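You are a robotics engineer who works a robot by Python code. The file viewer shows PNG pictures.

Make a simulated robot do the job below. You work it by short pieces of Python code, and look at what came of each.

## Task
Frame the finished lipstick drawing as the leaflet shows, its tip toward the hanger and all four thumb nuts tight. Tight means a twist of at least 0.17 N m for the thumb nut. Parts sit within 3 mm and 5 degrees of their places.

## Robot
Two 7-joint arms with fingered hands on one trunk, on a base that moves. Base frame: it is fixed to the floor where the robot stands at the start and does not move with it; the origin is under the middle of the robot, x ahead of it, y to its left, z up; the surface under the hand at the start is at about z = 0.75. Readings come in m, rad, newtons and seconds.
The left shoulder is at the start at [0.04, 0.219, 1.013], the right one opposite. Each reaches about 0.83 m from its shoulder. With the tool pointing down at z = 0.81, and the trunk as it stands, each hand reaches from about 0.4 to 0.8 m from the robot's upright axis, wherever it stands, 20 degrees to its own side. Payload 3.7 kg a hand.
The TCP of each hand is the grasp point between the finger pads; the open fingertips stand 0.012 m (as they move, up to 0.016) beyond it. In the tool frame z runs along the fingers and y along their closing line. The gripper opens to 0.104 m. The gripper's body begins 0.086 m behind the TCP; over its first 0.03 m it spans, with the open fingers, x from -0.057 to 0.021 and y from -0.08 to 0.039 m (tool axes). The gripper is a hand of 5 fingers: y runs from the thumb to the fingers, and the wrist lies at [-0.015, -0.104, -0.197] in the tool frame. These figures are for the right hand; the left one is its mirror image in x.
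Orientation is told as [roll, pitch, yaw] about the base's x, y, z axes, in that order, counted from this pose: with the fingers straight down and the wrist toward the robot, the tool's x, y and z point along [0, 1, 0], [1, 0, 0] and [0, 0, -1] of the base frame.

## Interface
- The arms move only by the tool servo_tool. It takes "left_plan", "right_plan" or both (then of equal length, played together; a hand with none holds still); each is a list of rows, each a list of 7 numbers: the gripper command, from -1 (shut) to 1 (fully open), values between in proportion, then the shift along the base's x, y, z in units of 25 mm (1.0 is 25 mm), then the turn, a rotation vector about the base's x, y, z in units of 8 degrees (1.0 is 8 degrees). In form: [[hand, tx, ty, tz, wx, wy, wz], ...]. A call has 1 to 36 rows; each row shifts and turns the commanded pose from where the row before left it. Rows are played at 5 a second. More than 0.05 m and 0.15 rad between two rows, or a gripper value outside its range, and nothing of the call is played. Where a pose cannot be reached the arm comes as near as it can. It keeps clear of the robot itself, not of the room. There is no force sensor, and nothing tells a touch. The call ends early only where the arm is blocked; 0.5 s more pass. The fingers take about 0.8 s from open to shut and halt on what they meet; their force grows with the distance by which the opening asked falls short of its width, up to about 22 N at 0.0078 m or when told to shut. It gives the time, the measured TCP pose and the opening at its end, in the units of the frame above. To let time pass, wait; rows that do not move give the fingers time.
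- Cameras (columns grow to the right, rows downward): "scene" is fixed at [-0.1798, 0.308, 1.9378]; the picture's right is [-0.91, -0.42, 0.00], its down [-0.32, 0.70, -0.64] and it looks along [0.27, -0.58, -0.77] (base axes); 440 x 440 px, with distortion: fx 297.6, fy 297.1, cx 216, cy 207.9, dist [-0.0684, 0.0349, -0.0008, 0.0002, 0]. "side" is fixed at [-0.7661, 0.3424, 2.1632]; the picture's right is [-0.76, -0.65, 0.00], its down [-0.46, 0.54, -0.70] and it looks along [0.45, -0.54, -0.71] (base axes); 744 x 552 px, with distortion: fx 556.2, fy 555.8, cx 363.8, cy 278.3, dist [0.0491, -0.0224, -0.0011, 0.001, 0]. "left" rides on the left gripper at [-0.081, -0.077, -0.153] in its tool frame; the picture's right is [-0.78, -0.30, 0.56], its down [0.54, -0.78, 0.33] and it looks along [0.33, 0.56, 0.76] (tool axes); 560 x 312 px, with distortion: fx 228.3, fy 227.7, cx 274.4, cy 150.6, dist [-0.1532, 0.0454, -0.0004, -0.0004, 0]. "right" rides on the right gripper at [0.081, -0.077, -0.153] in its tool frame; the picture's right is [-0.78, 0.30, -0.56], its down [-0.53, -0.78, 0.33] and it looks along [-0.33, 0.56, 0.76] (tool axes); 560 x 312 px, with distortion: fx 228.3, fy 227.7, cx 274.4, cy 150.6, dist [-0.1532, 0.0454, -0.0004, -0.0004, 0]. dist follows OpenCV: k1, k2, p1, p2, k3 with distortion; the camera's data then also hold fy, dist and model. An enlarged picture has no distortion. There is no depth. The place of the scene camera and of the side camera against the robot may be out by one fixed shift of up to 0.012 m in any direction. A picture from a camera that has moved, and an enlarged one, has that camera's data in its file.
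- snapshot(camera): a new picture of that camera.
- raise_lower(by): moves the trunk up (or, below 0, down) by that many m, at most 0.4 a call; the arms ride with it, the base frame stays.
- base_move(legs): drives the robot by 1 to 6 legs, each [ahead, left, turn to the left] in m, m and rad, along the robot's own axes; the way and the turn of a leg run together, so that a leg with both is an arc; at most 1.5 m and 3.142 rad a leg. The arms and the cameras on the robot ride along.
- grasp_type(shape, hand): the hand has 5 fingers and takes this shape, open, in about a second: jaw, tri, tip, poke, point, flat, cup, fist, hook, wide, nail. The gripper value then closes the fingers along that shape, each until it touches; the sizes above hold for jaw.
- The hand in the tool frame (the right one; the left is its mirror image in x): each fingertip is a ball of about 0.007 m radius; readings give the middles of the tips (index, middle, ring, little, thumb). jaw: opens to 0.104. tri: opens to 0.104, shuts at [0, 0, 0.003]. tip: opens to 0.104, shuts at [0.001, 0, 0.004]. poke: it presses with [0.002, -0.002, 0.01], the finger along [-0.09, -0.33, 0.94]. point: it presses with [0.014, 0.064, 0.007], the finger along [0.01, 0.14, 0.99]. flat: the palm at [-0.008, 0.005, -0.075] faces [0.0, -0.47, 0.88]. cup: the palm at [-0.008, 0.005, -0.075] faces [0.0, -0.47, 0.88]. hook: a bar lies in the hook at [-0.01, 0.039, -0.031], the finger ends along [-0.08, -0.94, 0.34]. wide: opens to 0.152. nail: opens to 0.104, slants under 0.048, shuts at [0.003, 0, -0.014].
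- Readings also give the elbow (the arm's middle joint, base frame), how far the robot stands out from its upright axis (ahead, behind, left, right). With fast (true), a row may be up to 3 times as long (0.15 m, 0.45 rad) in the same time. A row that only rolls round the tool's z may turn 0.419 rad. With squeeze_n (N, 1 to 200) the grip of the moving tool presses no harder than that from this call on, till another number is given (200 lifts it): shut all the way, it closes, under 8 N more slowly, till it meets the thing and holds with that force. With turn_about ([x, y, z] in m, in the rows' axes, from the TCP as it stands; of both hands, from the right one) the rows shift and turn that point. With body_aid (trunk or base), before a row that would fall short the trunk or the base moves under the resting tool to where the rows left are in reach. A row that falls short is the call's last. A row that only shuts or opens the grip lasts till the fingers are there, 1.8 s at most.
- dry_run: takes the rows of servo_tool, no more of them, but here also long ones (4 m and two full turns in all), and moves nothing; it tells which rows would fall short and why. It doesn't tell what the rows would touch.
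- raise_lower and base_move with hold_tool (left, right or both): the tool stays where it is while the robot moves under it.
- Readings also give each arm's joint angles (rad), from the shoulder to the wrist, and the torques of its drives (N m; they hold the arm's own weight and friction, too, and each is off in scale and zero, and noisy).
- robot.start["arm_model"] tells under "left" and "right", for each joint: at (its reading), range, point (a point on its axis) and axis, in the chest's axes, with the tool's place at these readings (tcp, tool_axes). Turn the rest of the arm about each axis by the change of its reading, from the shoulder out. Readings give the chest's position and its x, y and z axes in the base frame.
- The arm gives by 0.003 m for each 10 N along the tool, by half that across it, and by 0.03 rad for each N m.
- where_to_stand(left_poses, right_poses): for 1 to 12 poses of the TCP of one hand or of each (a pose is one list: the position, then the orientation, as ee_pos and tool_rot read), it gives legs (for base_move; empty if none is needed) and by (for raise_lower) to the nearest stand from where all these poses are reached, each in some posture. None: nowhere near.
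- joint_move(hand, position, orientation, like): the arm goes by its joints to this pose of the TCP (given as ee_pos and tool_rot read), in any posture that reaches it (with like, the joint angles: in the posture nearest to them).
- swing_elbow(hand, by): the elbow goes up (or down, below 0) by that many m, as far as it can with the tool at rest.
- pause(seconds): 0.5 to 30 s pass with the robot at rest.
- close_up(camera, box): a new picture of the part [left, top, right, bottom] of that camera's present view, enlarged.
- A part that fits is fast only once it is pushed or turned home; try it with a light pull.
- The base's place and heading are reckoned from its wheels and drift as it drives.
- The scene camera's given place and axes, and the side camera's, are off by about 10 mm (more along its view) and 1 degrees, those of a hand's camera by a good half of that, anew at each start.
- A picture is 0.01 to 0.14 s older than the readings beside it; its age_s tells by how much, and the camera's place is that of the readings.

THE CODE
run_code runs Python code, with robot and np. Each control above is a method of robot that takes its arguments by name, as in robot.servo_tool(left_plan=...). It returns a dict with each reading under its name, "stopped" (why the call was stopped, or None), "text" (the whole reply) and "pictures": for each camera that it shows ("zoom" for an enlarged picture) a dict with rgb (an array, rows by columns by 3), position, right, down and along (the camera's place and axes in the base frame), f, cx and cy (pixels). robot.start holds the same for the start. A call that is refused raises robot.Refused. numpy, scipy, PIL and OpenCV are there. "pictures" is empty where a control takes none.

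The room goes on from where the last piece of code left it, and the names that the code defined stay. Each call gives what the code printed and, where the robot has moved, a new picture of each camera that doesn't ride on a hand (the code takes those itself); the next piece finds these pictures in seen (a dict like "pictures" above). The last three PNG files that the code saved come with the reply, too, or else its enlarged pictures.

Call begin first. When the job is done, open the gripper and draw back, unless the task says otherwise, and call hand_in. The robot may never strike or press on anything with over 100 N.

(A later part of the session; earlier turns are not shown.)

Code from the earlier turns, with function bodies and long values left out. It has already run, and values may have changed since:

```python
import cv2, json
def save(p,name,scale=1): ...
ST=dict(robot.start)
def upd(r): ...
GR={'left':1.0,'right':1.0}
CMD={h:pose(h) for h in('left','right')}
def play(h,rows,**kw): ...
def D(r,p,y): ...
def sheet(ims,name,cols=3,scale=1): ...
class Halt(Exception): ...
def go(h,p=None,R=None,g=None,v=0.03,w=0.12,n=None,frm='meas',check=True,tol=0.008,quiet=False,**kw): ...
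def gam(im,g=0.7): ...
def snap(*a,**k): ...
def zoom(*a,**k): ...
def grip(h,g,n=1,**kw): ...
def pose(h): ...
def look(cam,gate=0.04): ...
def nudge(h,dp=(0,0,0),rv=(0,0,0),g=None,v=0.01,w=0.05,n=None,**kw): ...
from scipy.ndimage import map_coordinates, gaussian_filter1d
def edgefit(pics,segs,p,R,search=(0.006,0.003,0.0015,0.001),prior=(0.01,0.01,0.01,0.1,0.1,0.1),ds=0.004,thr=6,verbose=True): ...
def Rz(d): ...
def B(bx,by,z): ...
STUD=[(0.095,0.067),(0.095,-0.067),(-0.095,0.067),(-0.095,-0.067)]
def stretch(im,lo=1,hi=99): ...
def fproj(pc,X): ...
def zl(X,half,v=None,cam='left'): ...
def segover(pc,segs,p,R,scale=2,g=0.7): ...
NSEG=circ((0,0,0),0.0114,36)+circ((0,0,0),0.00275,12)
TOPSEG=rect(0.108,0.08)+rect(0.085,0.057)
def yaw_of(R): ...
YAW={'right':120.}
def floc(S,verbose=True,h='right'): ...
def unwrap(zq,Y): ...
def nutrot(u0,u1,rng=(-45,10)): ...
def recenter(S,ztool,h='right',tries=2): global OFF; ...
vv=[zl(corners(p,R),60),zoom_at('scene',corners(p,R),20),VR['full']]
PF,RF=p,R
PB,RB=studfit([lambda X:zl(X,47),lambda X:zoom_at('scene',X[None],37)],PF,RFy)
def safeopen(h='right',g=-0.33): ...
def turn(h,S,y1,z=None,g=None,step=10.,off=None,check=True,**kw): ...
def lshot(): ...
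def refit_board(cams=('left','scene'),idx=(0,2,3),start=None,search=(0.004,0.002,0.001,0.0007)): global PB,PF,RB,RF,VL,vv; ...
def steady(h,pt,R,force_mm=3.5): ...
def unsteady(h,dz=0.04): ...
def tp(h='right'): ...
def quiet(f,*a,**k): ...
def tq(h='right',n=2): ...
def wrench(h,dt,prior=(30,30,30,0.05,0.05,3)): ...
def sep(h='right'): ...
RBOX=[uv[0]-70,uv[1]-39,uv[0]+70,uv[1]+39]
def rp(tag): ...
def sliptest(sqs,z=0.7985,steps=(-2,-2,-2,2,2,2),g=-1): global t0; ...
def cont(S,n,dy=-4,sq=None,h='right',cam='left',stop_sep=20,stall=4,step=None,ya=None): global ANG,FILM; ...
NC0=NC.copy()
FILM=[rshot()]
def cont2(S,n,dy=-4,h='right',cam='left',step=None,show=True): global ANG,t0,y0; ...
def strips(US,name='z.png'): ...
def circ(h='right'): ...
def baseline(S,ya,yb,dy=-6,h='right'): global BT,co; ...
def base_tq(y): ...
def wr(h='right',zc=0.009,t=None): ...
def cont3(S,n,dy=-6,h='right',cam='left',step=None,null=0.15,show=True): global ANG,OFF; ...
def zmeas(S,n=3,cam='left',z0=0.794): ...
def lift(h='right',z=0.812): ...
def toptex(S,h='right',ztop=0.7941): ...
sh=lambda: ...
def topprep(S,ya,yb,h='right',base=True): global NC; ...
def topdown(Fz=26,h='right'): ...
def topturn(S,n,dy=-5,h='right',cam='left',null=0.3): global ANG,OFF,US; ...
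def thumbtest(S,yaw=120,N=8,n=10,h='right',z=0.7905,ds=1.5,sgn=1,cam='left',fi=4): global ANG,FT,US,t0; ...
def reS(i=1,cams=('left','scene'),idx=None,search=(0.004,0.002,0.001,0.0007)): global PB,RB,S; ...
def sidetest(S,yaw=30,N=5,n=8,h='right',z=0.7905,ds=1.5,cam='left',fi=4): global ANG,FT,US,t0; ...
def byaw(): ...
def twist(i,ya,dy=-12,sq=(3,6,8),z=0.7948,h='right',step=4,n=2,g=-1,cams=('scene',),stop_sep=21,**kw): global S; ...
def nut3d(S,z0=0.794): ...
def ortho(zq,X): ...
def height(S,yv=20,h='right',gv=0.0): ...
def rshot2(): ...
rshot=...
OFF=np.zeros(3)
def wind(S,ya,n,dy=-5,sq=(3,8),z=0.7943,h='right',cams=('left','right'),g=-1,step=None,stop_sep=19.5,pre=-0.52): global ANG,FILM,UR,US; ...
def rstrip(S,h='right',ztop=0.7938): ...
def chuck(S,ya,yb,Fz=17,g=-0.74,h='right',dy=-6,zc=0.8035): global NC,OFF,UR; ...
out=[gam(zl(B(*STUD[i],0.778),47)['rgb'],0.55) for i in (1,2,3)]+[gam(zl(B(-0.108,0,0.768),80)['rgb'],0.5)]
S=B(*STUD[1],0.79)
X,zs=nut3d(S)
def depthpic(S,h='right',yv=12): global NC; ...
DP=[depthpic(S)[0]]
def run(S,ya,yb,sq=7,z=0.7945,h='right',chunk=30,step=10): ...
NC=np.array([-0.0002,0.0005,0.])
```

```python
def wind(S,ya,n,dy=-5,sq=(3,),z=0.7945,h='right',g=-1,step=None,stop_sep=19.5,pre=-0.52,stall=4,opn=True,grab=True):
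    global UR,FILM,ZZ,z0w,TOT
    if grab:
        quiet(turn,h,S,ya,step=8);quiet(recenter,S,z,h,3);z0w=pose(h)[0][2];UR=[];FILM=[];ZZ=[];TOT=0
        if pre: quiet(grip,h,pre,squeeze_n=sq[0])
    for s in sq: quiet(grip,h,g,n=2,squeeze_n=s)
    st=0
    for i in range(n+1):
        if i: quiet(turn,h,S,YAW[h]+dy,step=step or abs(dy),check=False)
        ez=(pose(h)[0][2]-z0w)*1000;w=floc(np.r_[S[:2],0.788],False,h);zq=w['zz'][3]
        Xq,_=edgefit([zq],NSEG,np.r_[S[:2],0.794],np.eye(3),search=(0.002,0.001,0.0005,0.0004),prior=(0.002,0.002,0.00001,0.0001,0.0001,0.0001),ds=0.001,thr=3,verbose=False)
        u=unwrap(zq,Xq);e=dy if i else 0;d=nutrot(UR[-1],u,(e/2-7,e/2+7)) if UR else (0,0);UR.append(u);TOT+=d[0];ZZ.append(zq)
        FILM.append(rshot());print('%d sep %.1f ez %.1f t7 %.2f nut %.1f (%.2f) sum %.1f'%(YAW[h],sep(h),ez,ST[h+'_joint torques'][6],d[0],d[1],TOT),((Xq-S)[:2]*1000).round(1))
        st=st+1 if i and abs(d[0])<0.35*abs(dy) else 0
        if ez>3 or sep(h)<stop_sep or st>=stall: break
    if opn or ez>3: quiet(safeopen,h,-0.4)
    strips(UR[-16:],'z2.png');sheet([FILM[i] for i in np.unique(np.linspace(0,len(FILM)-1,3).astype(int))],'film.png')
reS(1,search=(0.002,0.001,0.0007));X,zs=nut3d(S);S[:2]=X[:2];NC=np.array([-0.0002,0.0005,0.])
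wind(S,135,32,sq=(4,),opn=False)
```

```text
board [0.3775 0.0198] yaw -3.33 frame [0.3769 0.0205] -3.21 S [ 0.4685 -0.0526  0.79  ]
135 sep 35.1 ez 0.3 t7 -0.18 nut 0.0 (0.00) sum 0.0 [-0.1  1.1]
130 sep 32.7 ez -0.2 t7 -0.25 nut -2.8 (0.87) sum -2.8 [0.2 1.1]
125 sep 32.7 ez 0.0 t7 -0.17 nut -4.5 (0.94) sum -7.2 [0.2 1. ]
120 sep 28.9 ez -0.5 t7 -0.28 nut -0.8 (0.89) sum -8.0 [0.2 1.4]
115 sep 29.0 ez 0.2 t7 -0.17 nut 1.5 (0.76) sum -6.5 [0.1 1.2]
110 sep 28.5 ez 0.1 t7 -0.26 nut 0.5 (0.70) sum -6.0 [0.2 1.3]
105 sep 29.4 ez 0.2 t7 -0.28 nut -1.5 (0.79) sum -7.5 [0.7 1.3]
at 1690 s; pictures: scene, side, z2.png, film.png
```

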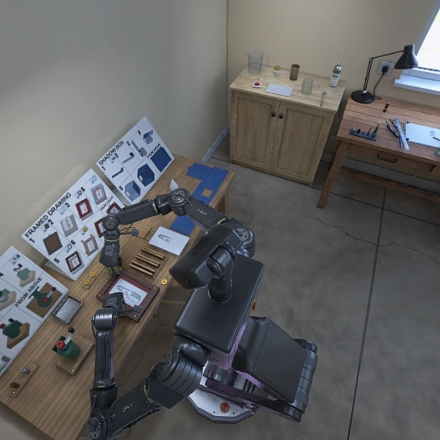

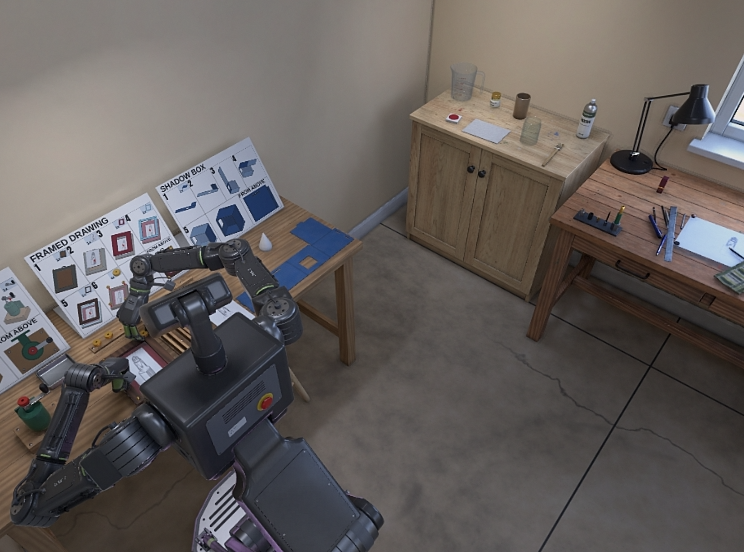

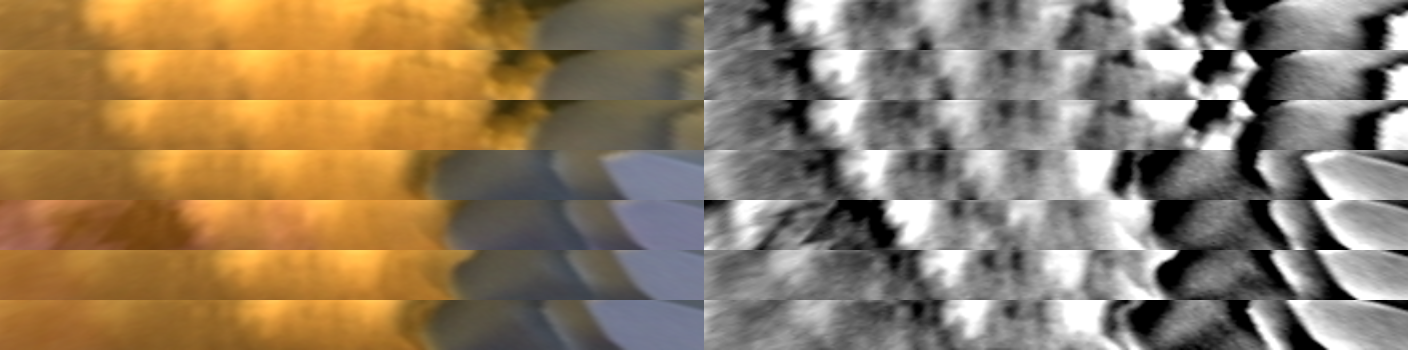

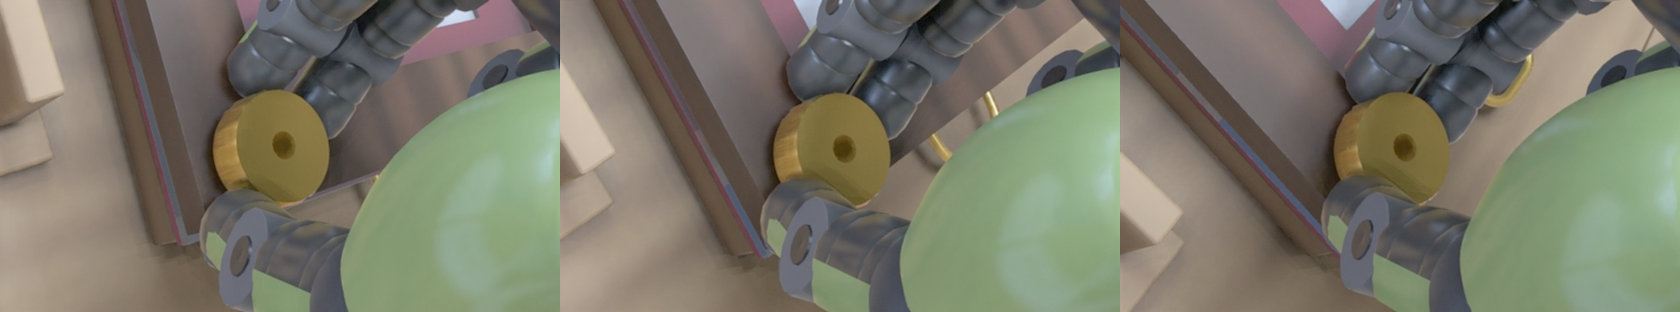

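```python
import inspect
sheet([snap('left'),snap('right'),lshot(),rshot()],'a.png',cols=2)
save(zoom('scene',[110,170,330,390]) ,'b.png')
save(snap('side'),'c.png')
```

```text
at 1690 s; pictures: a.png, b.png, c.png
```

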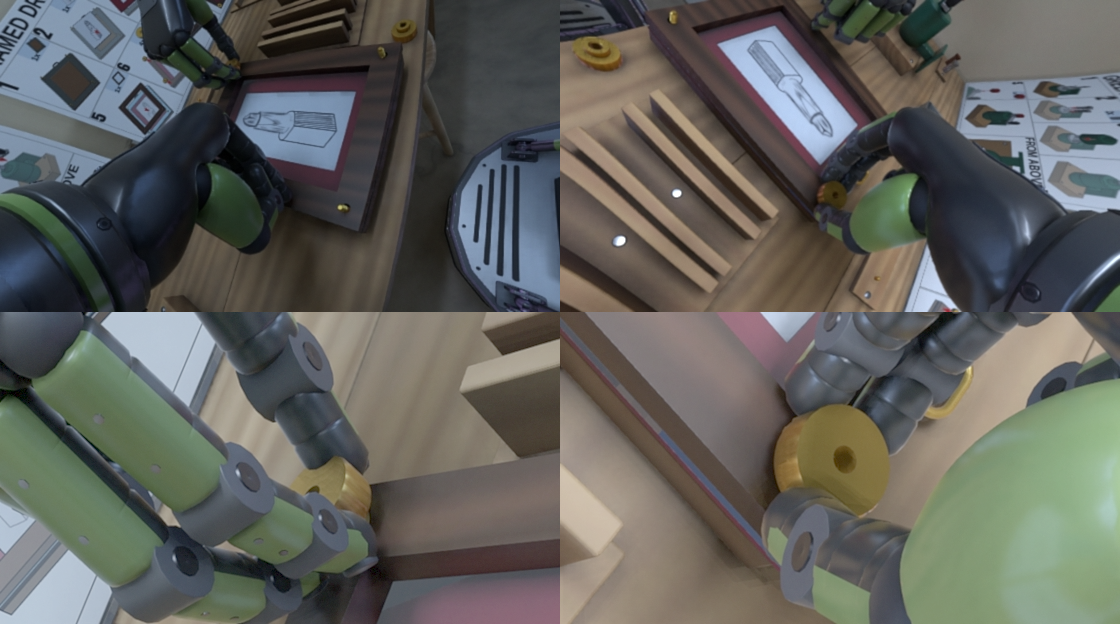

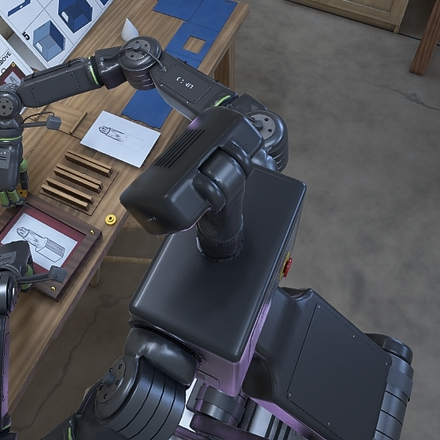

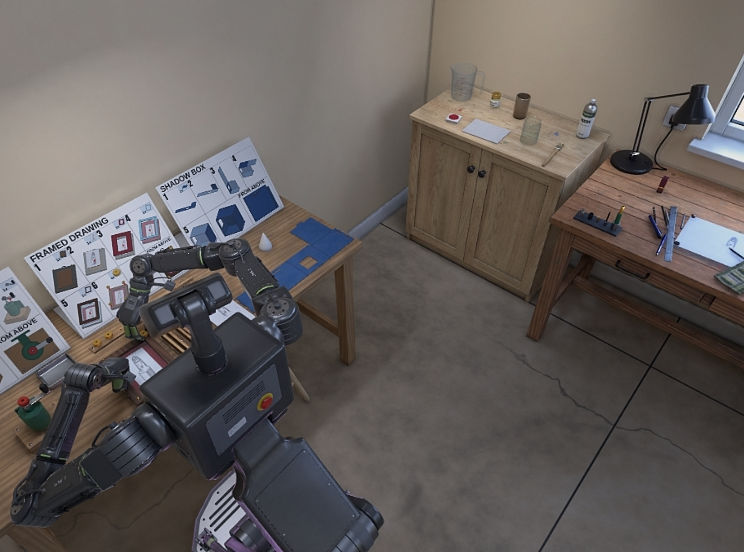

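```python
print(RBOX,S,OFF,NC,NC0,YAW,GR)
w=floc(np.r_[S[:2],0.788],True,'right');zq=w['zz'][3]
im=gam(zq['rgb'],0.6);save({'rgb':im},'a.png',2)
save({'rgb':lshot()},'b.png',2)
```

```text
[np.float64(204.16518869075026), np.float64(156.9863557834134), np.float64(344.16518869075026), np.float64(234.9863557834134)] [ 0.4692 -0.0511  0.79  ] [-0.0027  0.0013  0.0023] [-0.0002  0.0005  0.    ] [-0.0002  0.      0.    ] {'right': 105} {'left': 1.0, 'right': -1}
 floc tool [ 0.4693 -0.0519  0.7946] minus cmd mm [-2.6  1.1  2.4] rot [-0.11  0.09 -0.04]
at 1690 s; pictures: a.png, b.png
```

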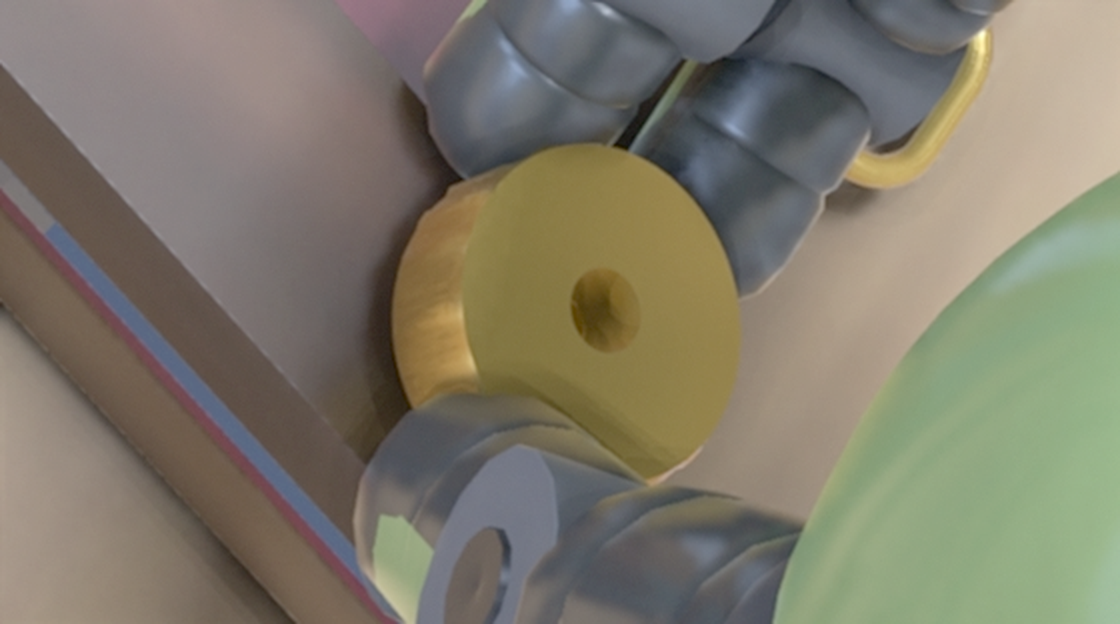

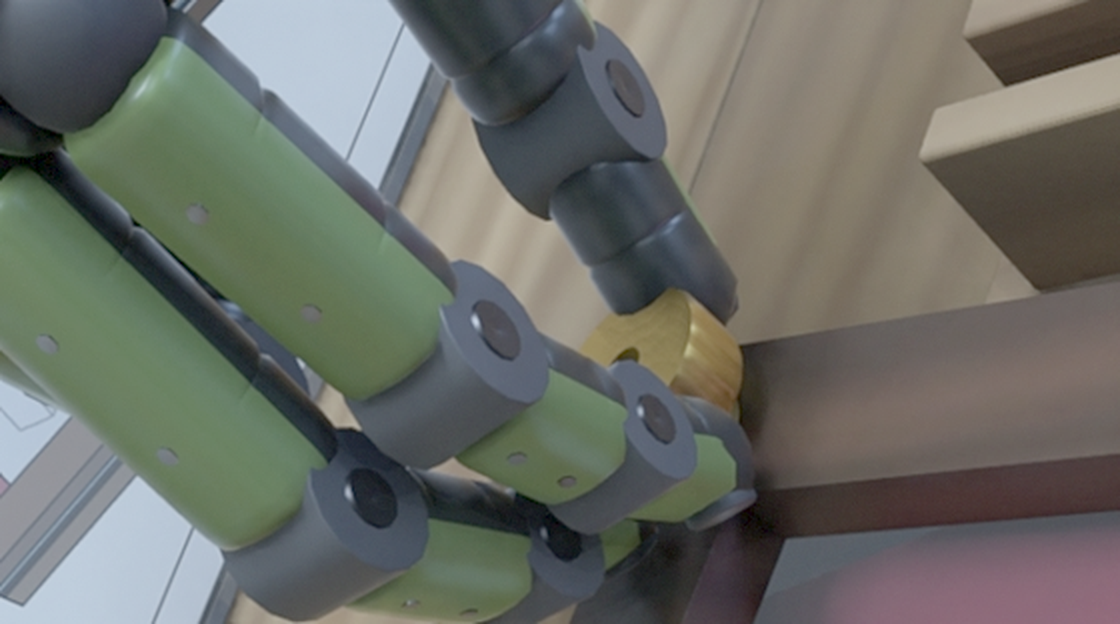

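```python
def roll(h,deg,n=1,g=None,tail=(),**kw):
    gg=GR[h] if g is None else g
    rows=[[float(gg),0,0,0,0,0,deg/n/8.]]*n+[list(t) for t in tail]
    r=play(h,rows,**kw);tot=deg+sum(t[6] for t in tail)*8;p,R=CMD[h];CMD[h]=(p+0.025*np.sum([np.array(t[1:4],float) for t in tail],0) if len(tail) else p,Rz(tot)@R);YAW[h]+=tot;GR[h]=rows[-1][0]
    if r.get('stopped'): CMD[h]=pose(h);YAW[h]=yaw_of(CMD[h][1]);raise Halt(r['text'][:400])
    return r
U=[rstrip(S,'right',0.7942)];z0w=pose('right')[0][2]
for dy,n in [(-6,6),(-15,1),(-15,1),(-15,5)]:
    t=ST['time_s'];roll('right',dy,n);U.append(rstrip(S,'right',0.7942));d=nutrot(U[-2],U[-1],(dy-1.5,1.5))
    print(dy,n,'dt %.1f'%(ST['time_s']-t),'nut',d,'sep %.1f'%sep(),'ez %.1f'%((pose('right')[0][2]-z0w)*1000),tp())
    if pose('right')[0][2]-z0w>0.003: break
strips(U,'z.png');save({'rgb':rshot()},'a.png')
```

```text
-6 6 dt 1.7 nut (np.float64(-1.25), np.float32(0.75), np.float32(0.06)) sep 29.0 ez 0.5 [[8.7, 15.5, 2.6], [-8.5, 15.4, 4.0], [1.5, -13.5, 3.5]]
-15 1 dt 1.2 nut (np.float64(-15.5), np.float32(0.73), np.float32(0.27)) sep 30.0 ez -0.2 [[9.5, 15.3, 4.1], [-8.8, 14.1, 2.9], [0.8, -14.7, 2.3]]
-15 1 dt 0.6 nut (np.float64(-15.25), np.float32(0.57), np.float32(0.18)) sep 27.0 ez -0.6 [[8.3, 12.6, 3.3], [-9.1, 13.3, 3.3], [0.8, -14.4, 2.7]]
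-15 5 dt 1.5 nut (np.float64(-10.75), np.float32(0.66), np.float32(-0.03)) sep 28.1 ez -1.0 [[8.8, 13.7, 4.4], [-9.3, 13.3, 4.0], [0.8, -14.4, 2.7]]
at 1695 s; pictures: scene, side, z.png, a.png
```

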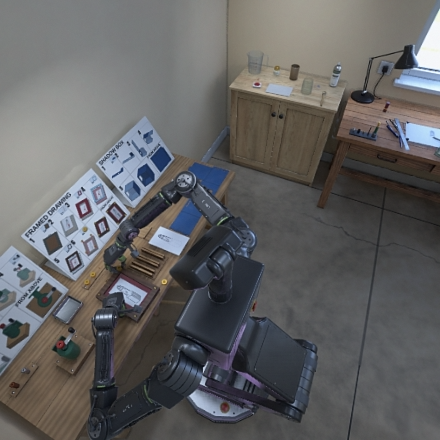

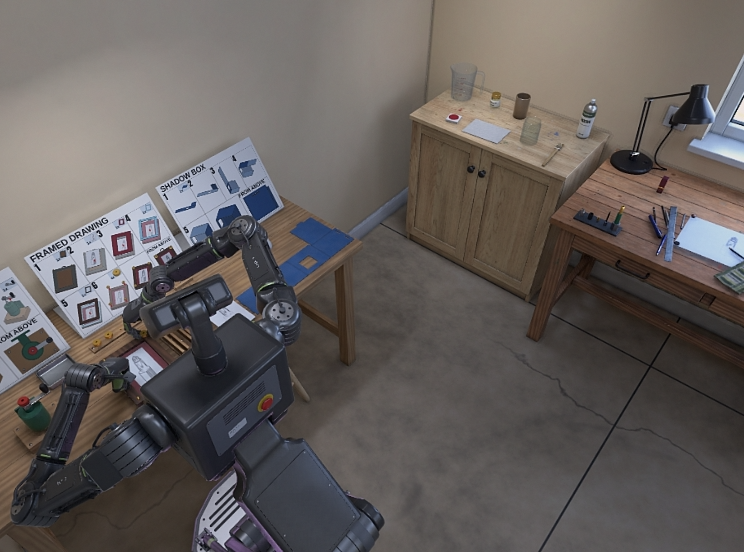

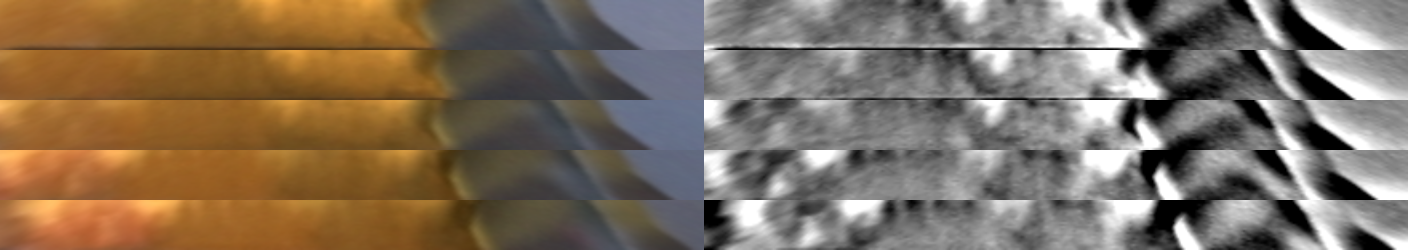

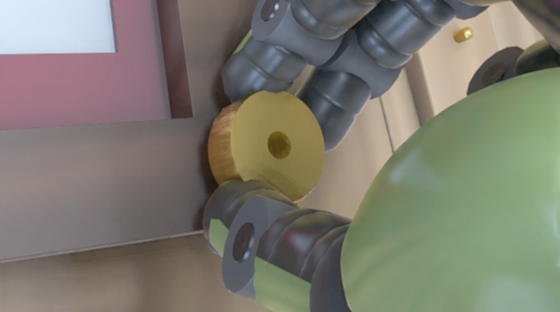

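```python
safeopen('right',-0.4)
quiet(turn,'right',S,135,step=10);recenter(S,0.7945,'right',3);z0w=pose('right')[0][2]
def stt(tag,h='right'): print(tag,'open %.1f sep %.1f'%(ST[h+'_opening']*1000,sep(h)),circ(h),'ez %.1f'%((pose(h)[0][2]-z0w)*1000),tp(h))
for g in (-0.5,-0.58,-0.65):
    quiet(grip,'right',g,n=2,squeeze_n=200);stt(g)
    for i in range(2): upd(robot.pause(seconds=0.5));stt('  wait')
save({'rgb':rshot()},'a.png')
```

```text
right open 0.0331 [[0.0079, 0.0216, 0.0037], [-0.0088, 0.023, 0.0045], [-0.0253, -0.0072, -0.0562], [-0.0358, -0.008, -0.0626], [0.0008, -0.024, 0.0031]]
  recenter last err [-0.2 -0.6 -0.4] off [-1.1  1.7  1.7]
-0.5 open 25.3 sep 40.7 (array([-1.3,  0.2]), np.float64(21.4)) ez 0.1 [[7.8, 19.5, 3.4], [-8.4, 20.3, 4.2], [-1.0, -21.2, 3.7]]
  wait open 25.4 sep 40.7 (array([-1.3,  0.2]), np.float64(21.4)) ez 0.0 [[7.8, 19.5, 3.4], [-8.4, 20.3, 4.2], [-1.0, -21.2, 3.7]]
  wait open 25.4 sep 40.7 (array([-1.3,  0.2]), np.float64(21.4)) ez 0.0 [[7.8, 19.5, 3.4], [-8.4, 20.3, 4.2], [-1.0, -21.2, 3.7]]
-0.58 open 22.5 sep 35.7 (array([-2.3,  0.4]), np.float64(19.2)) ez 0.0 [[7.5, 16.9, 4.5], [-9.6, 18.1, 4.3], [-1.0, -18.8, 2.8]]
  wait open 22.5 sep 35.7 (array([-2.3,  0.4]), np.float64(19.2)) ez 0.0 [[7.5, 16.9, 4.5], [-9.6, 18.1, 4.3], [-1.0, -18.8, 2.8]]
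  wait open 22.5 sep 35.7 (array([-2.3,  0.4]), np.float64(19.2)) ez 0.0 [[7.5, 16.9, 4.5], [-9.6, 18.1, 4.3], [-1.0, -18.8, 2.8]]
-0.65 open 19.5 sep 32.0 (array([-0. ,  1.4]), np.float64(17.3)) ez -0.2 [[9.0, 16.1, 3.2], [-9.4, 15.9, 2.8], [0.1, -15.9, 2.5]]
  wait open 17.8 sep 31.9 (array([-0.1,  1.5]), np.float64(17.4)) ez 0.1 [[9.6, 16.0, 4.0], [-9.1, 16.4, 3.8], [0.1, -15.9, 2.5]]
  wait open 17.2 sep 34.2 (array([-0.2,  0.6]), np.float64(18.1)) ez 0.3 [[8.2, 16.7, 4.4], [-9.1, 16.4, 3.8], [0.1, -17.5, 3.1]]
at 1707 s; pictures: scene, side, a.png
```

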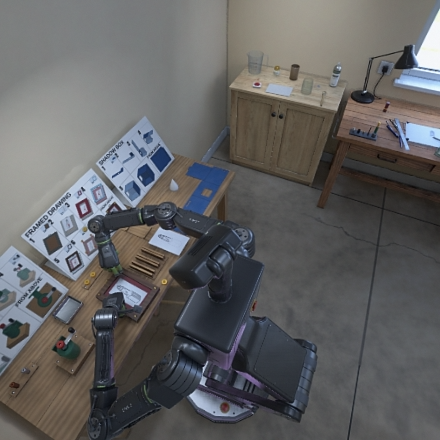

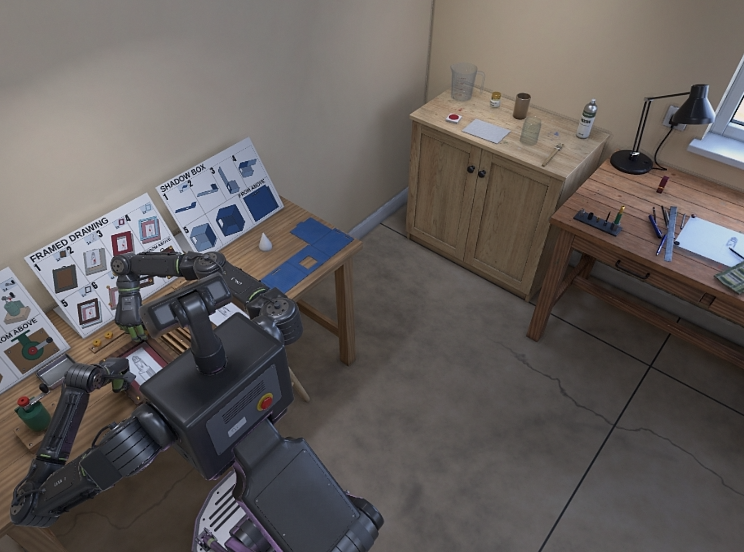

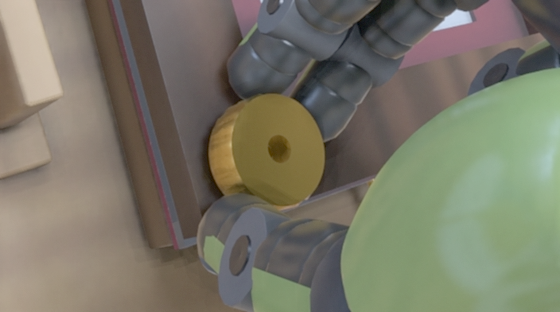

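```python
t0=tq('right',1)
quiet(grip,'right',-0.72,n=2);stt(-0.72)
for i in range(3):
    upd(robot.pause(seconds=0.5));stt('  wait');print('     F',wrench('right',np.array(ST['right_joint torques'])-t0)[0].round(2))
F=[rshot()]
if pose('right')[0][2]-z0w<0.003:
    t=ST['time_s'];roll('right',-160,8);stt('stroke dt %.1f'%(ST['time_s']-t));F.append(rshot())
safeopen('right',-0.4)
im,tn=depthpic(S);F.append(im)
sheet(F,'a.png');reS(1,('left','scene'),(2,3),(0.002,0.001,0.0007))
```

```text
-0.72 open 16.4 sep 30.9 (array([-0.6,  0.4]), np.float64(16.5)) ez -0.1 [[7.5, 14.8, 3.9], [-8.4, 15.0, 3.9], [0.0, -16.1, 3.8]]
  wait open 16.0 sep 31.4 (array([-0. ,  0.8]), np.float64(16.9)) ez 0.1 [[8.7, 15.3, 3.8], [-8.6, 15.4, 3.9], [0.0, -16.1, 3.8]]
     F [ 0.22  0.25 -0.04 -0.   -0.   -0.03]
  wait open 17.5 sep 31.4 (array([-0. ,  0.8]), np.float64(16.9)) ez -0.2 [[8.7, 15.3, 3.8], [-8.6, 15.4, 3.9], [0.0, -16.1, 3.8]]
     F [-0.06  0.06  1.04  0.01  0.    0.01]
  wait open 16.0 sep 31.4 (array([-0. ,  0.8]), np.float64(16.9)) ez 0.0 [[8.7, 15.3, 3.8], [-8.6, 15.4, 3.9], [0.0, -16.1, 3.8]]
     F [-0.65  0.43 -0.35 -0.   -0.   -0.  ]
stroke dt 2.7 open 14.4 sep 33.4 (array([1.2, 0.2]), np.float64(17.6)) ez -0.9 [[9.0, 16.0, 4.1], [-8.0, 15.2, 3.6], [-0.6, -17.4, 2.4]]
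right open 0.0286 [[0.0087, 0.0227, 0.0041], [-0.0083, 0.0236, 0.0036], [-0.0245, -0.0068, -0.0563], [-0.0362, -0.0079, -0.0614], [-0.0005, -0.0238, 0.0031]]
tan 3.215
board [0.3778 0.0194] yaw -3.44 frame [0.3773 0.0202] -3.35 S [ 0.4686 -0.0532  0.79  ]
at 1719 s; pictures: scene, side, a.png
```

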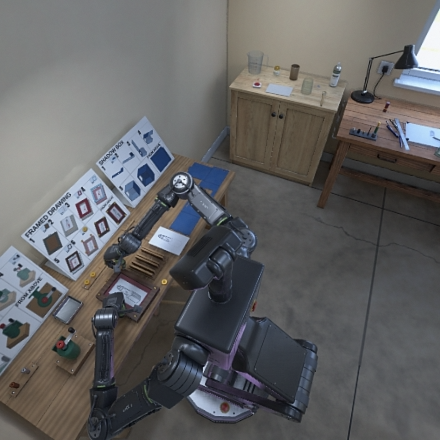

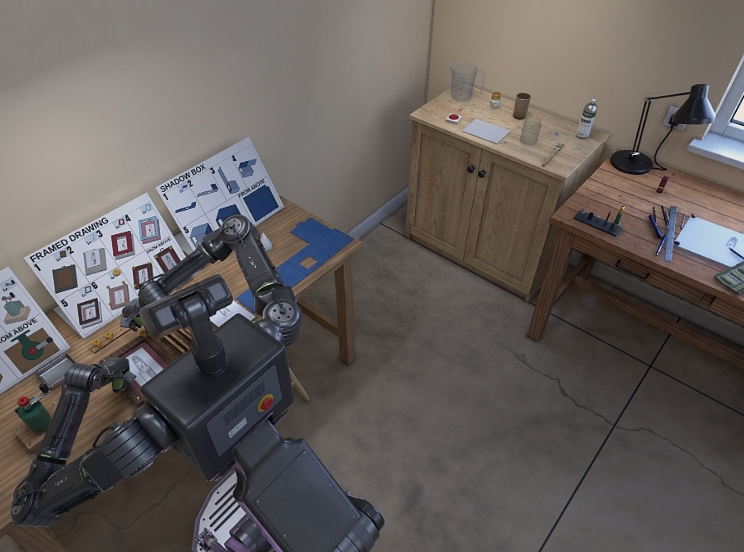

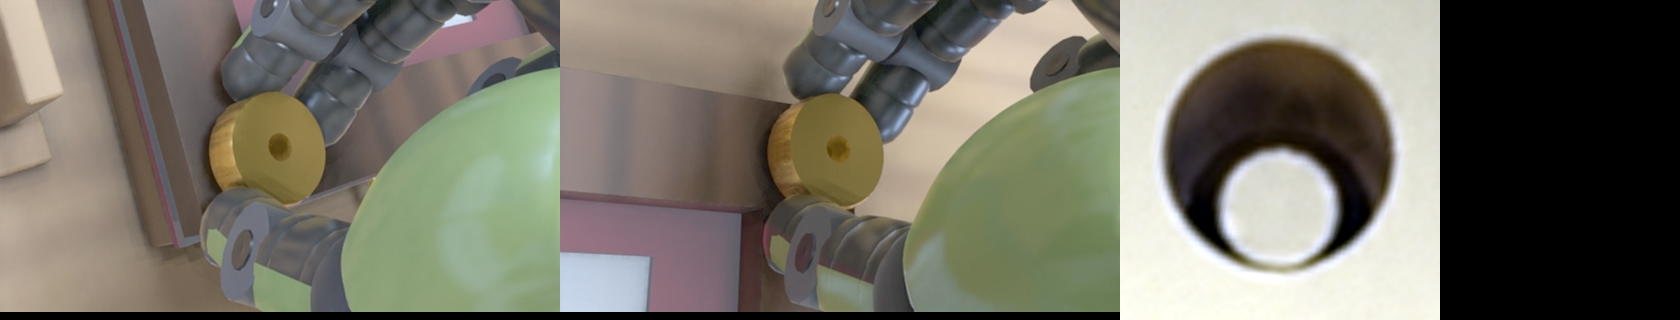

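```python
from scipy.optimize import least_squares
def cfit(G,c,r,sign,angs,w=14):
    for it in range(3):
        P=[];rs=np.arange(-w,w+.1,0.5)
        for a in np.radians(angs):
            x=c[0]+(r+rs)*np.cos(a);y=c[1]+(r+rs)*np.sin(a);v=map_coordinates(G,[y,x],order=1,mode='nearest');d=sign*np.gradient(v);j=int(d.argmax())
            if 0<j<len(rs)-1 and d[j]>1.0:
                o=0.5*(d[j-1]-d[j+1])/(d[j-1]-2*d[j]+d[j+1]-1e-9);rr=r+rs[j]+0.5*o;P.append([c[0]+rr*np.cos(a),c[1]+rr*np.sin(a)])
        P=np.array(P);s=least_squares(lambda q:np.hypot(*(P-q[:2]).T)-q[2],[*c,r],loss='soft_l1',f_scale=0.7);c,r=s.x[:2],s.x[2];w=max(6,w-5)
    return c,r,np.std(s.fun),len(P)
def depth(im,tn,verbose=True):
    G=cv2.GaussianBlur(np.asarray(im).astype(np.float32).mean(2),(0,0),1.5)
    c0,r0,s0,n0=cfit(G,np.array([160.,157.]),115,1,np.arange(150,391,4),22)
    m=(G>0.5*(G.max()+G.min())).astype(np.uint8);yy,xx=np.mgrid[:G.shape[0],:G.shape[1]];m[np.hypot(xx-c0[0],yy-c0[1])>r0-8]=0
    ys,xs=np.nonzero(m);cg=np.array([xs.mean(),ys.min()+58.])
    c1,r1,s1,n1=cfit(G,cg,58,-1,np.arange(140,401,5),14)
    d=(c1[1]-c0[1])*0.025*tn
    if verbose: print('depth %.3f mm (hole r %.1f sd %.2f, tip r %.1f sd %.2f dx %.1f)'%(d,r0,s0,r1,s1,c1[0]-c0[0]))
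    return d
depth(im,tn)
for i in range(2): im,tn=quiet(depthpic,S);depth(im,tn)
```

```text
depth 4.430 mm (hole r 114.8 sd 0.40, tip r 59.7 sd 0.58 dx 0.2)
depth 4.464 mm (hole r 114.5 sd 0.38, tip r 59.8 sd 0.57 dx 0.3)
depth 4.463 mm (hole r 114.6 sd 0.60, tip r 59.8 sd 0.58 dx 0.2)
at 1729 s; pictures: scene, side, 6433_zoom.png, 6434_zoom.png, 6435_zoom.png
```

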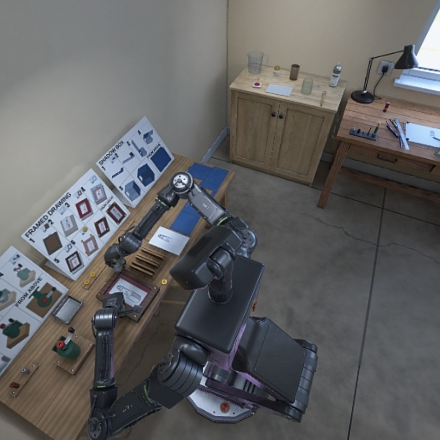

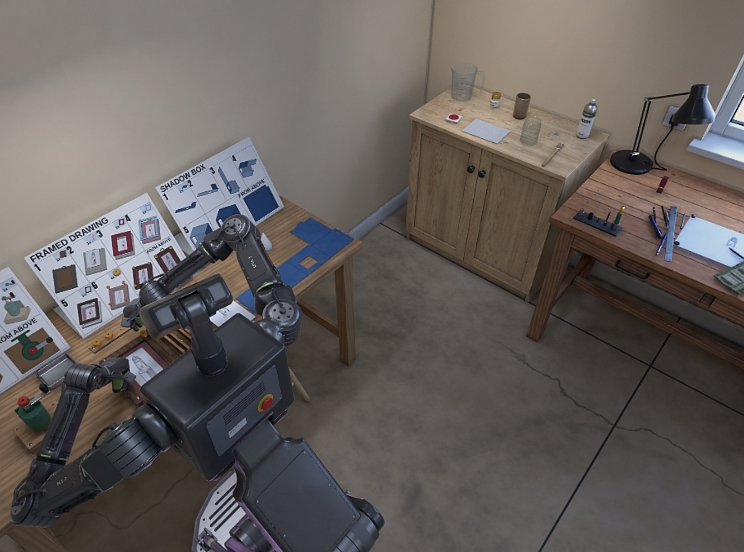

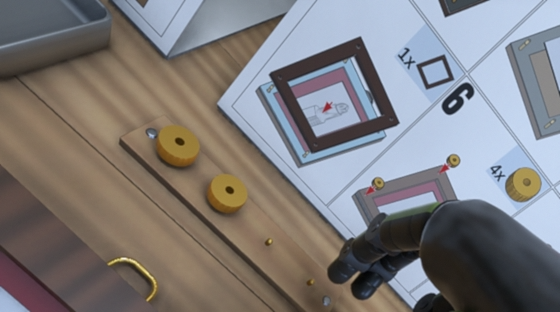

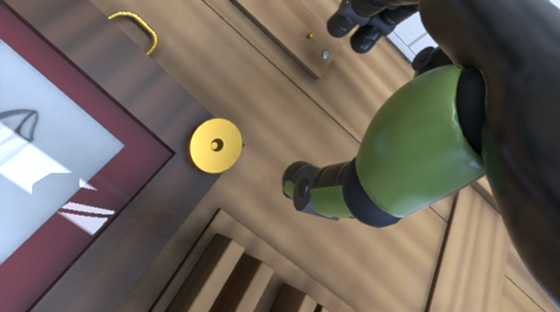

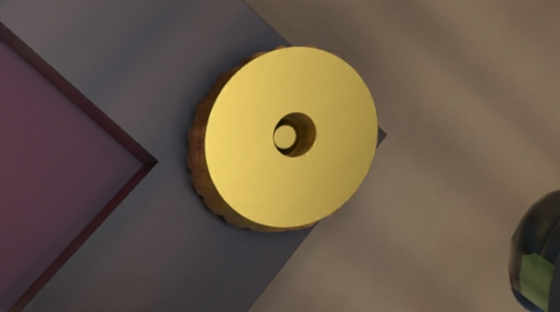

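```python
def stroke(S,ya,yb,g,h='right',z=0.7945,rate=20,rec=3,pre=-0.55,verbose=True,**kw):
    global z0w
    quiet(turn,h,S,ya,z=z-OFF[2],step=10);quiet(recenter,S,z,h,rec);z0w=pose(h)[0][2]
    if pre: quiet(grip,h,pre,squeeze_n=200)
    quiet(grip,h,g,n=1,squeeze_n=200);s='g %.2f grip sep %.1f ez %.1f'%(g,sep(h),(pose(h)[0][2]-z0w)*1000);im=None
    if pose(h)[0][2]-z0w<0.003:
        roll(h,yb-ya,int(np.ceil(abs(yb-ya)/rate)),**kw);s+=' | end sep %.1f ez %.1f'%(sep(h),(pose(h)[0][2]-z0w)*1000);im=rshot() if h=='right' else None
    if verbose: print(s,tp(h))
    safeopen(h,-0.4) if pose(h)[0][2]-z0w>0.003 else quiet(safeopen,h,-0.4)
    return im
F=[]
for g in (-0.72,-0.76):
    F.append(stroke(S,80,-20,g));im,tn=quiet(depthpic,S);depth(im,tn);reS(1,('left','scene'),(2,3),(0.002,0.001,0.0007))
sheet([f for f in F if f is not None],'a.png')
```

```text
Traceback (most recent call last):
  File "code250", line 3, in stroke
    quiet(turn,h,S,ya,z=z-OFF[2],step=10);quiet(recenter,S,z,h,rec);z0w=pose(h)[0][2]
    ~~~~~^^^^^^^^^^^^^^^^^^^^^^^^^^^^^^^^
  File "code167", line 8, in quiet
    with contextlib.redirect_stdout(io.StringIO()): return f(*a,**k)
                                                           ~^^^^^^^^
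  File "code160", line 16, in turn
    r=play(h,rows,**kw);CMD[h]=(p,R);YAW[h]=y1;GR[h]=gg;pm,Rm=pose(h)
  File "code8", line 11, in play
    r=upd(robot.servo_tool(**{h+'_plan':rows[i:i+36]},**kw))
          ~~~~~~~~~~~~~~~~^^^^^^^^^^^^^^^^^^^^^^^^^^^^^^^^^
Refused: row 1 steps farther than a row can; nothing moved
at 1729 s; pictures: scene, side
```

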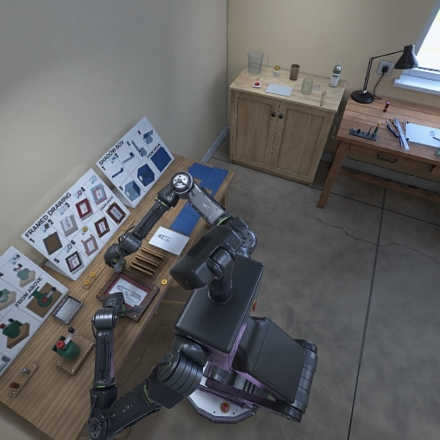

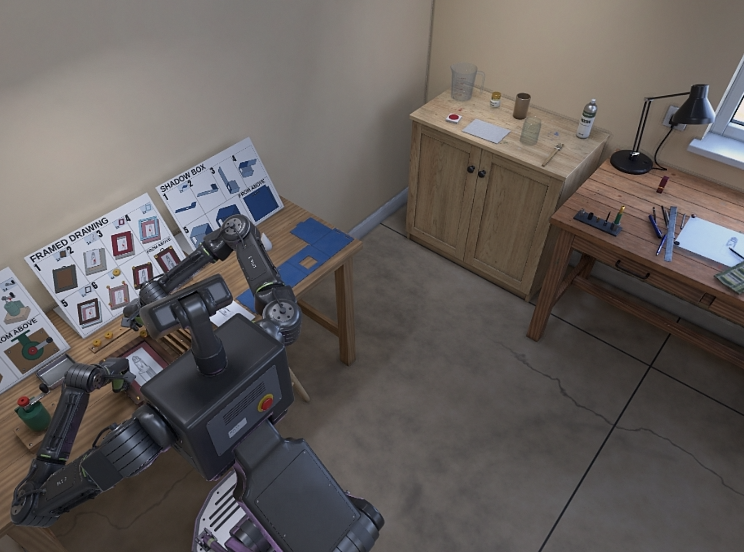

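```python
def gauge(S,h='right',yv=12,back=True,ztop=0.7945):
    global NC,ZQ,XQ
    NC=NC0.copy()
    if CMD[h][0][2]+OFF[2]<0.81: nudge(h,(0,0,0.812-OFF[2]-CMD[h][0][2]),v=0.02,quiet=True)
    Rr=D(0,0,yv);p0,R0=CMD[h][0].copy(),CMD[h][1].copy();quiet(turn,h,S,yv,step=8);p0=CMD[h][0].copy()
    go(h,np.r_[S[:2],0.815]-Rr@np.array([0.035 if h=='right' else -0.035,-0.042,0])-OFF,Rr,frm='cmd',quiet=True,g=0.3,v=0.05);quiet(grip,h,0.3)
    zq=floc(np.r_[S[:2],0.794],False,h)['zz'][3];Xq,_=edgefit([zq],NSEG,np.r_[S[:2],ztop],np.eye(3),search=(0.002,0.001,0.0005,0.0004),prior=(0.003,0.003,0.00001,0.0001,0.0001,0.0001),ds=0.001,thr=3,verbose=False)
    o=np.array(zq['position']);d=(Xq-o)[:2];L=np.linalg.norm(d);d/=L;tan=(o[2]-Xq[2])/L
    a,b=np.meshgrid(np.arange(-4,4,0.025),np.arange(-4,4,0.025));G=Xq+np.r_[-d,0]*b[...,None]/1000+np.r_[d[1],-d[0],0]*a[...,None]/1000
    uv=fproj(zq,G).astype(np.float32);im=stretch(cv2.remap(np.asarray(zq['rgb']),uv[...,0],uv[...,1],cv2.INTER_CUBIC));ZQ,XQ=zq,Xq
    if back: go(h,p0,Rr,frm='cmd',quiet=True,v=0.05);quiet(grip,h,-0.4)
    try: dd=depth(im,tan,False)
    except Exception: dd=np.nan
    ph,amp,st=phase(zq,Xq);print('  depth %.3f phase %.1f (amp %.3f) nut-S'%(dd,ph,amp),((Xq-S)[:2]*1000).round(1));return dict(d=dd,ph=ph,im=im,st=st,zq=zq,X=Xq)
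def phase(zq,Xq):
    o=np.array(zq['position']);a0=np.degrees(np.arctan2(*(o-Xq)[[1,0]]));A=np.arange(a0-72,a0+72,0.5);Rr=np.arange(10,13.5,0.05)/1000
    G=np.stack(np.broadcast_arrays(Xq[0]+Rr[:,None]*np.cos(np.radians(A))[None],Xq[1]+Rr[:,None]*np.sin(np.radians(A))[None],Xq[2]-0.0085+0*Rr[:,None]),-1)
    uv=fproj(zq,G);im=np.asarray(zq['rgb']).astype(np.float32);c=np.stack([map_coordinates(im[...,k],[uv[...,1],uv[...,0]],order=1) for k in range(3)],-1)
    L=np.log(c[...,0]+c[...,1]+10);L=L-cv2.GaussianBlur(L,(0,0),sigmaX=18,sigmaY=0.1);w=np.hanning(len(A))**0.5
    z=(L*w*np.exp(-20j*np.radians(A))).mean(1);j=np.abs(np.convolve(z,np.ones(9)/9,'same')).argmax();zz=z[max(0,j-4):j+5].mean()
    return (-np.degrees(np.angle(zz))/20)%18,abs(zz),cv2.resize(np.clip(c*2.2,0,255).astype(np.uint8),None,fx=2,fy=1.5)
def stroke(S,ya,yb,g,h='right',z=0.7945,rate=20,rec=3,pre=-0.55,verbose=True,**kw):
    global z0w
    if abs(ya-YAW[h])>0.1: roll(h,ya-YAW[h],int(np.ceil(abs(ya-YAW[h])/20)))
    go(h,np.r_[S[:2],z]-OFF-CMD[h][1]@NC,CMD[h][1],frm='cmd',v=0.015,quiet=True);quiet(recenter,S,z,h,rec);z0w=pose(h)[0][2]
    if pre: quiet(grip,h,pre,squeeze_n=200)
    quiet(grip,h,g,n=1,squeeze_n=200);s='g %.2f grip sep %.1f ez %.1f'%(g,sep(h),(pose(h)[0][2]-z0w)*1000);im=None
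    if pose(h)[0][2]-z0w<0.003:
        roll(h,yb-ya,int(np.ceil(abs(yb-ya)/rate)),**kw);s+=' | end sep %.1f ez %.1f'%(sep(h),(pose(h)[0][2]-z0w)*1000);im=rshot() if h=='right' else None
    if verbose: print(s,tp(h))
    safeopen(h,-0.4) if pose(h)[0][2]-z0w>0.003 else quiet(safeopen,h,-0.4)
    return im
F=[];GG=[gauge(S)]
for g in (-0.72,-0.76):
    F.append(stroke(S,80,-20,g));GG.append(gauge(S));reS(1,('left','scene'),(2,3),(0.002,0.001,0.0007))
sheet([f for f in F if f is not None],'a.png');sheet([q['st'] for q in GG],'b.png',cols=1)
```

```text
depth 4.462 phase 11.8 (amp 0.038) nut-S [0.3 1.4]
g -0.72 grip sep 27.3 ez -0.7 | end sep 31.0 ez 8.0 [[9.5, 15.3, 3.7], [-9.1, 15.3, 4.6], [-0.5, -15.7, 3.0]]
  lifted first 6.7
right open 0.0297 [[0.009, 0.0236, 0.0039], [-0.0094, 0.0233, 0.0043], [-0.0253, -0.0072, -0.0557], [-0.0373, -0.009, -0.0604], [-0.0005, -0.0227, 0.0029]]
  depth 4.284 phase 0.4 (amp 0.034) nut-S [-0.3  1.7]
board [0.3789 0.0199] yaw -2.97 frame [0.379 0.02 ] -3.00 S [ 0.4703 -0.0519  0.79  ]
g -0.76 grip sep 25.5 ez 3.8 [[8.9, 13.1, 3.0], [-9.0, 11.8, 3.3], [0.2, -12.4, 3.3]]
right open 0.0317 [[0.0095, 0.0232, 0.0049], [-0.009, 0.0229, 0.0039], [-0.0238, -0.0071, -0.0565], [-0.0365, -0.0081, -0.0622], [0.0004, -0.0241, 0.0033]]
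  depth 4.419 phase 11.5 (amp 0.032) nut-S [1.  0.7]
board [0.3789 0.0194] yaw -3.22 frame [0.378  0.0198] -2.99 S [ 0.47   -0.0528  0.79  ]
at 1782 s; pictures: scene, side, a.png, b.png
```

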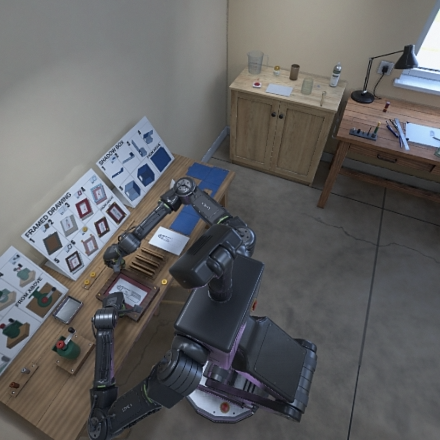

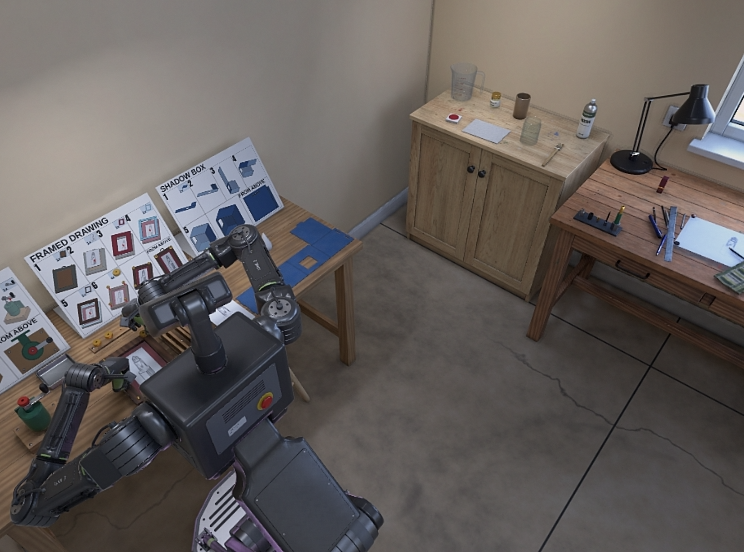

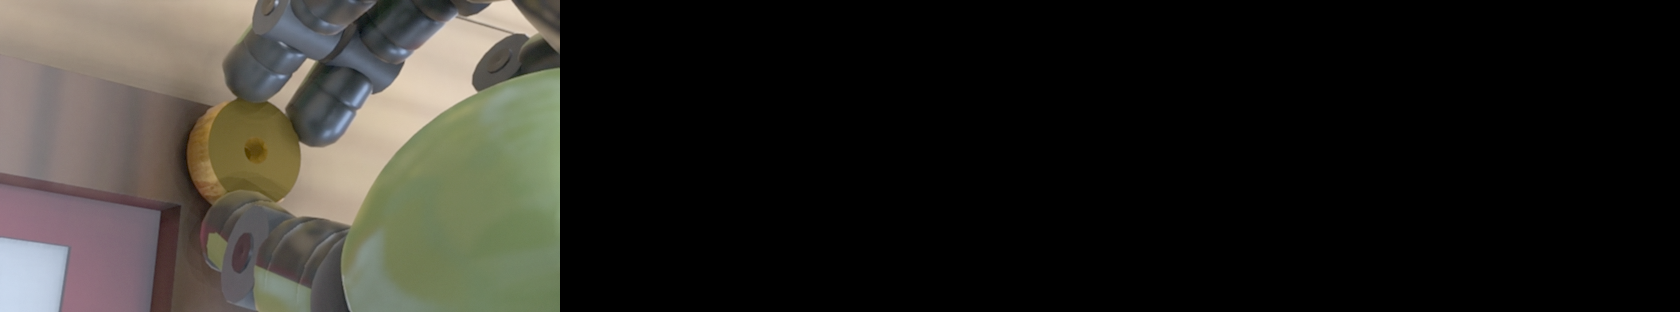

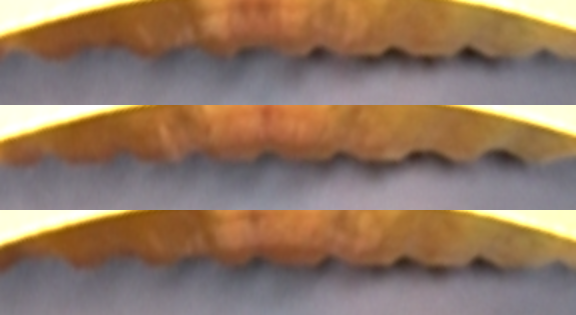

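```python
for q in GG:
    o=np.array(q['zq']['position']);X=q['X'];tn=(o[2]-X[2])/np.linalg.norm((X-o)[:2]);print(round(tn,3),X.round(4),o.round(4));depth(q['im'],tn)
old=[(k,v) for k,v in globals().items() if isinstance(v,np.ndarray) and v.shape==(320,320,3)]
print([k for k,v in old])
for k,v in list(globals().items()):
    if isinstance(v,(list,tuple)) and len(v) and len(v)<20:
        for j,e in enumerate(v):
            if isinstance(e,np.ndarray) and e.shape==(320,320,3): print(k,j)
            if isinstance(e,tuple) and len(e)==2 and isinstance(e[0],np.ndarray) and e[0].shape==(320,320,3): print(k,j,'t');depth(*e)
sheet([q['im'] for q in GG],'a.png');sheet([gam(q['zq']['rgb'],0.8) for q in GG],'b.png')
```

```text
3.235 [ 0.469  -0.0518  0.7945] [ 0.4302 -0.0171  0.9629]
depth 4.462 mm (hole r 114.4 sd 0.44, tip r 59.7 sd 0.53 dx 0.0)
3.258 [ 0.4684 -0.0515  0.7945] [ 0.4299 -0.0171  0.9624]
depth 4.284 mm (hole r 114.6 sd 0.45, tip r 59.8 sd 0.59 dx 0.3)
3.248 [ 0.4712 -0.0513  0.7945] [ 0.4338 -0.0142  0.9656]
depth 4.419 mm (hole r 114.8 sd 0.53, tip r 59.8 sd 0.60 dx 0.7)
['im']
DP 0
DP 1
DP 2
at 1782 s; pictures: a.png, b.png
```

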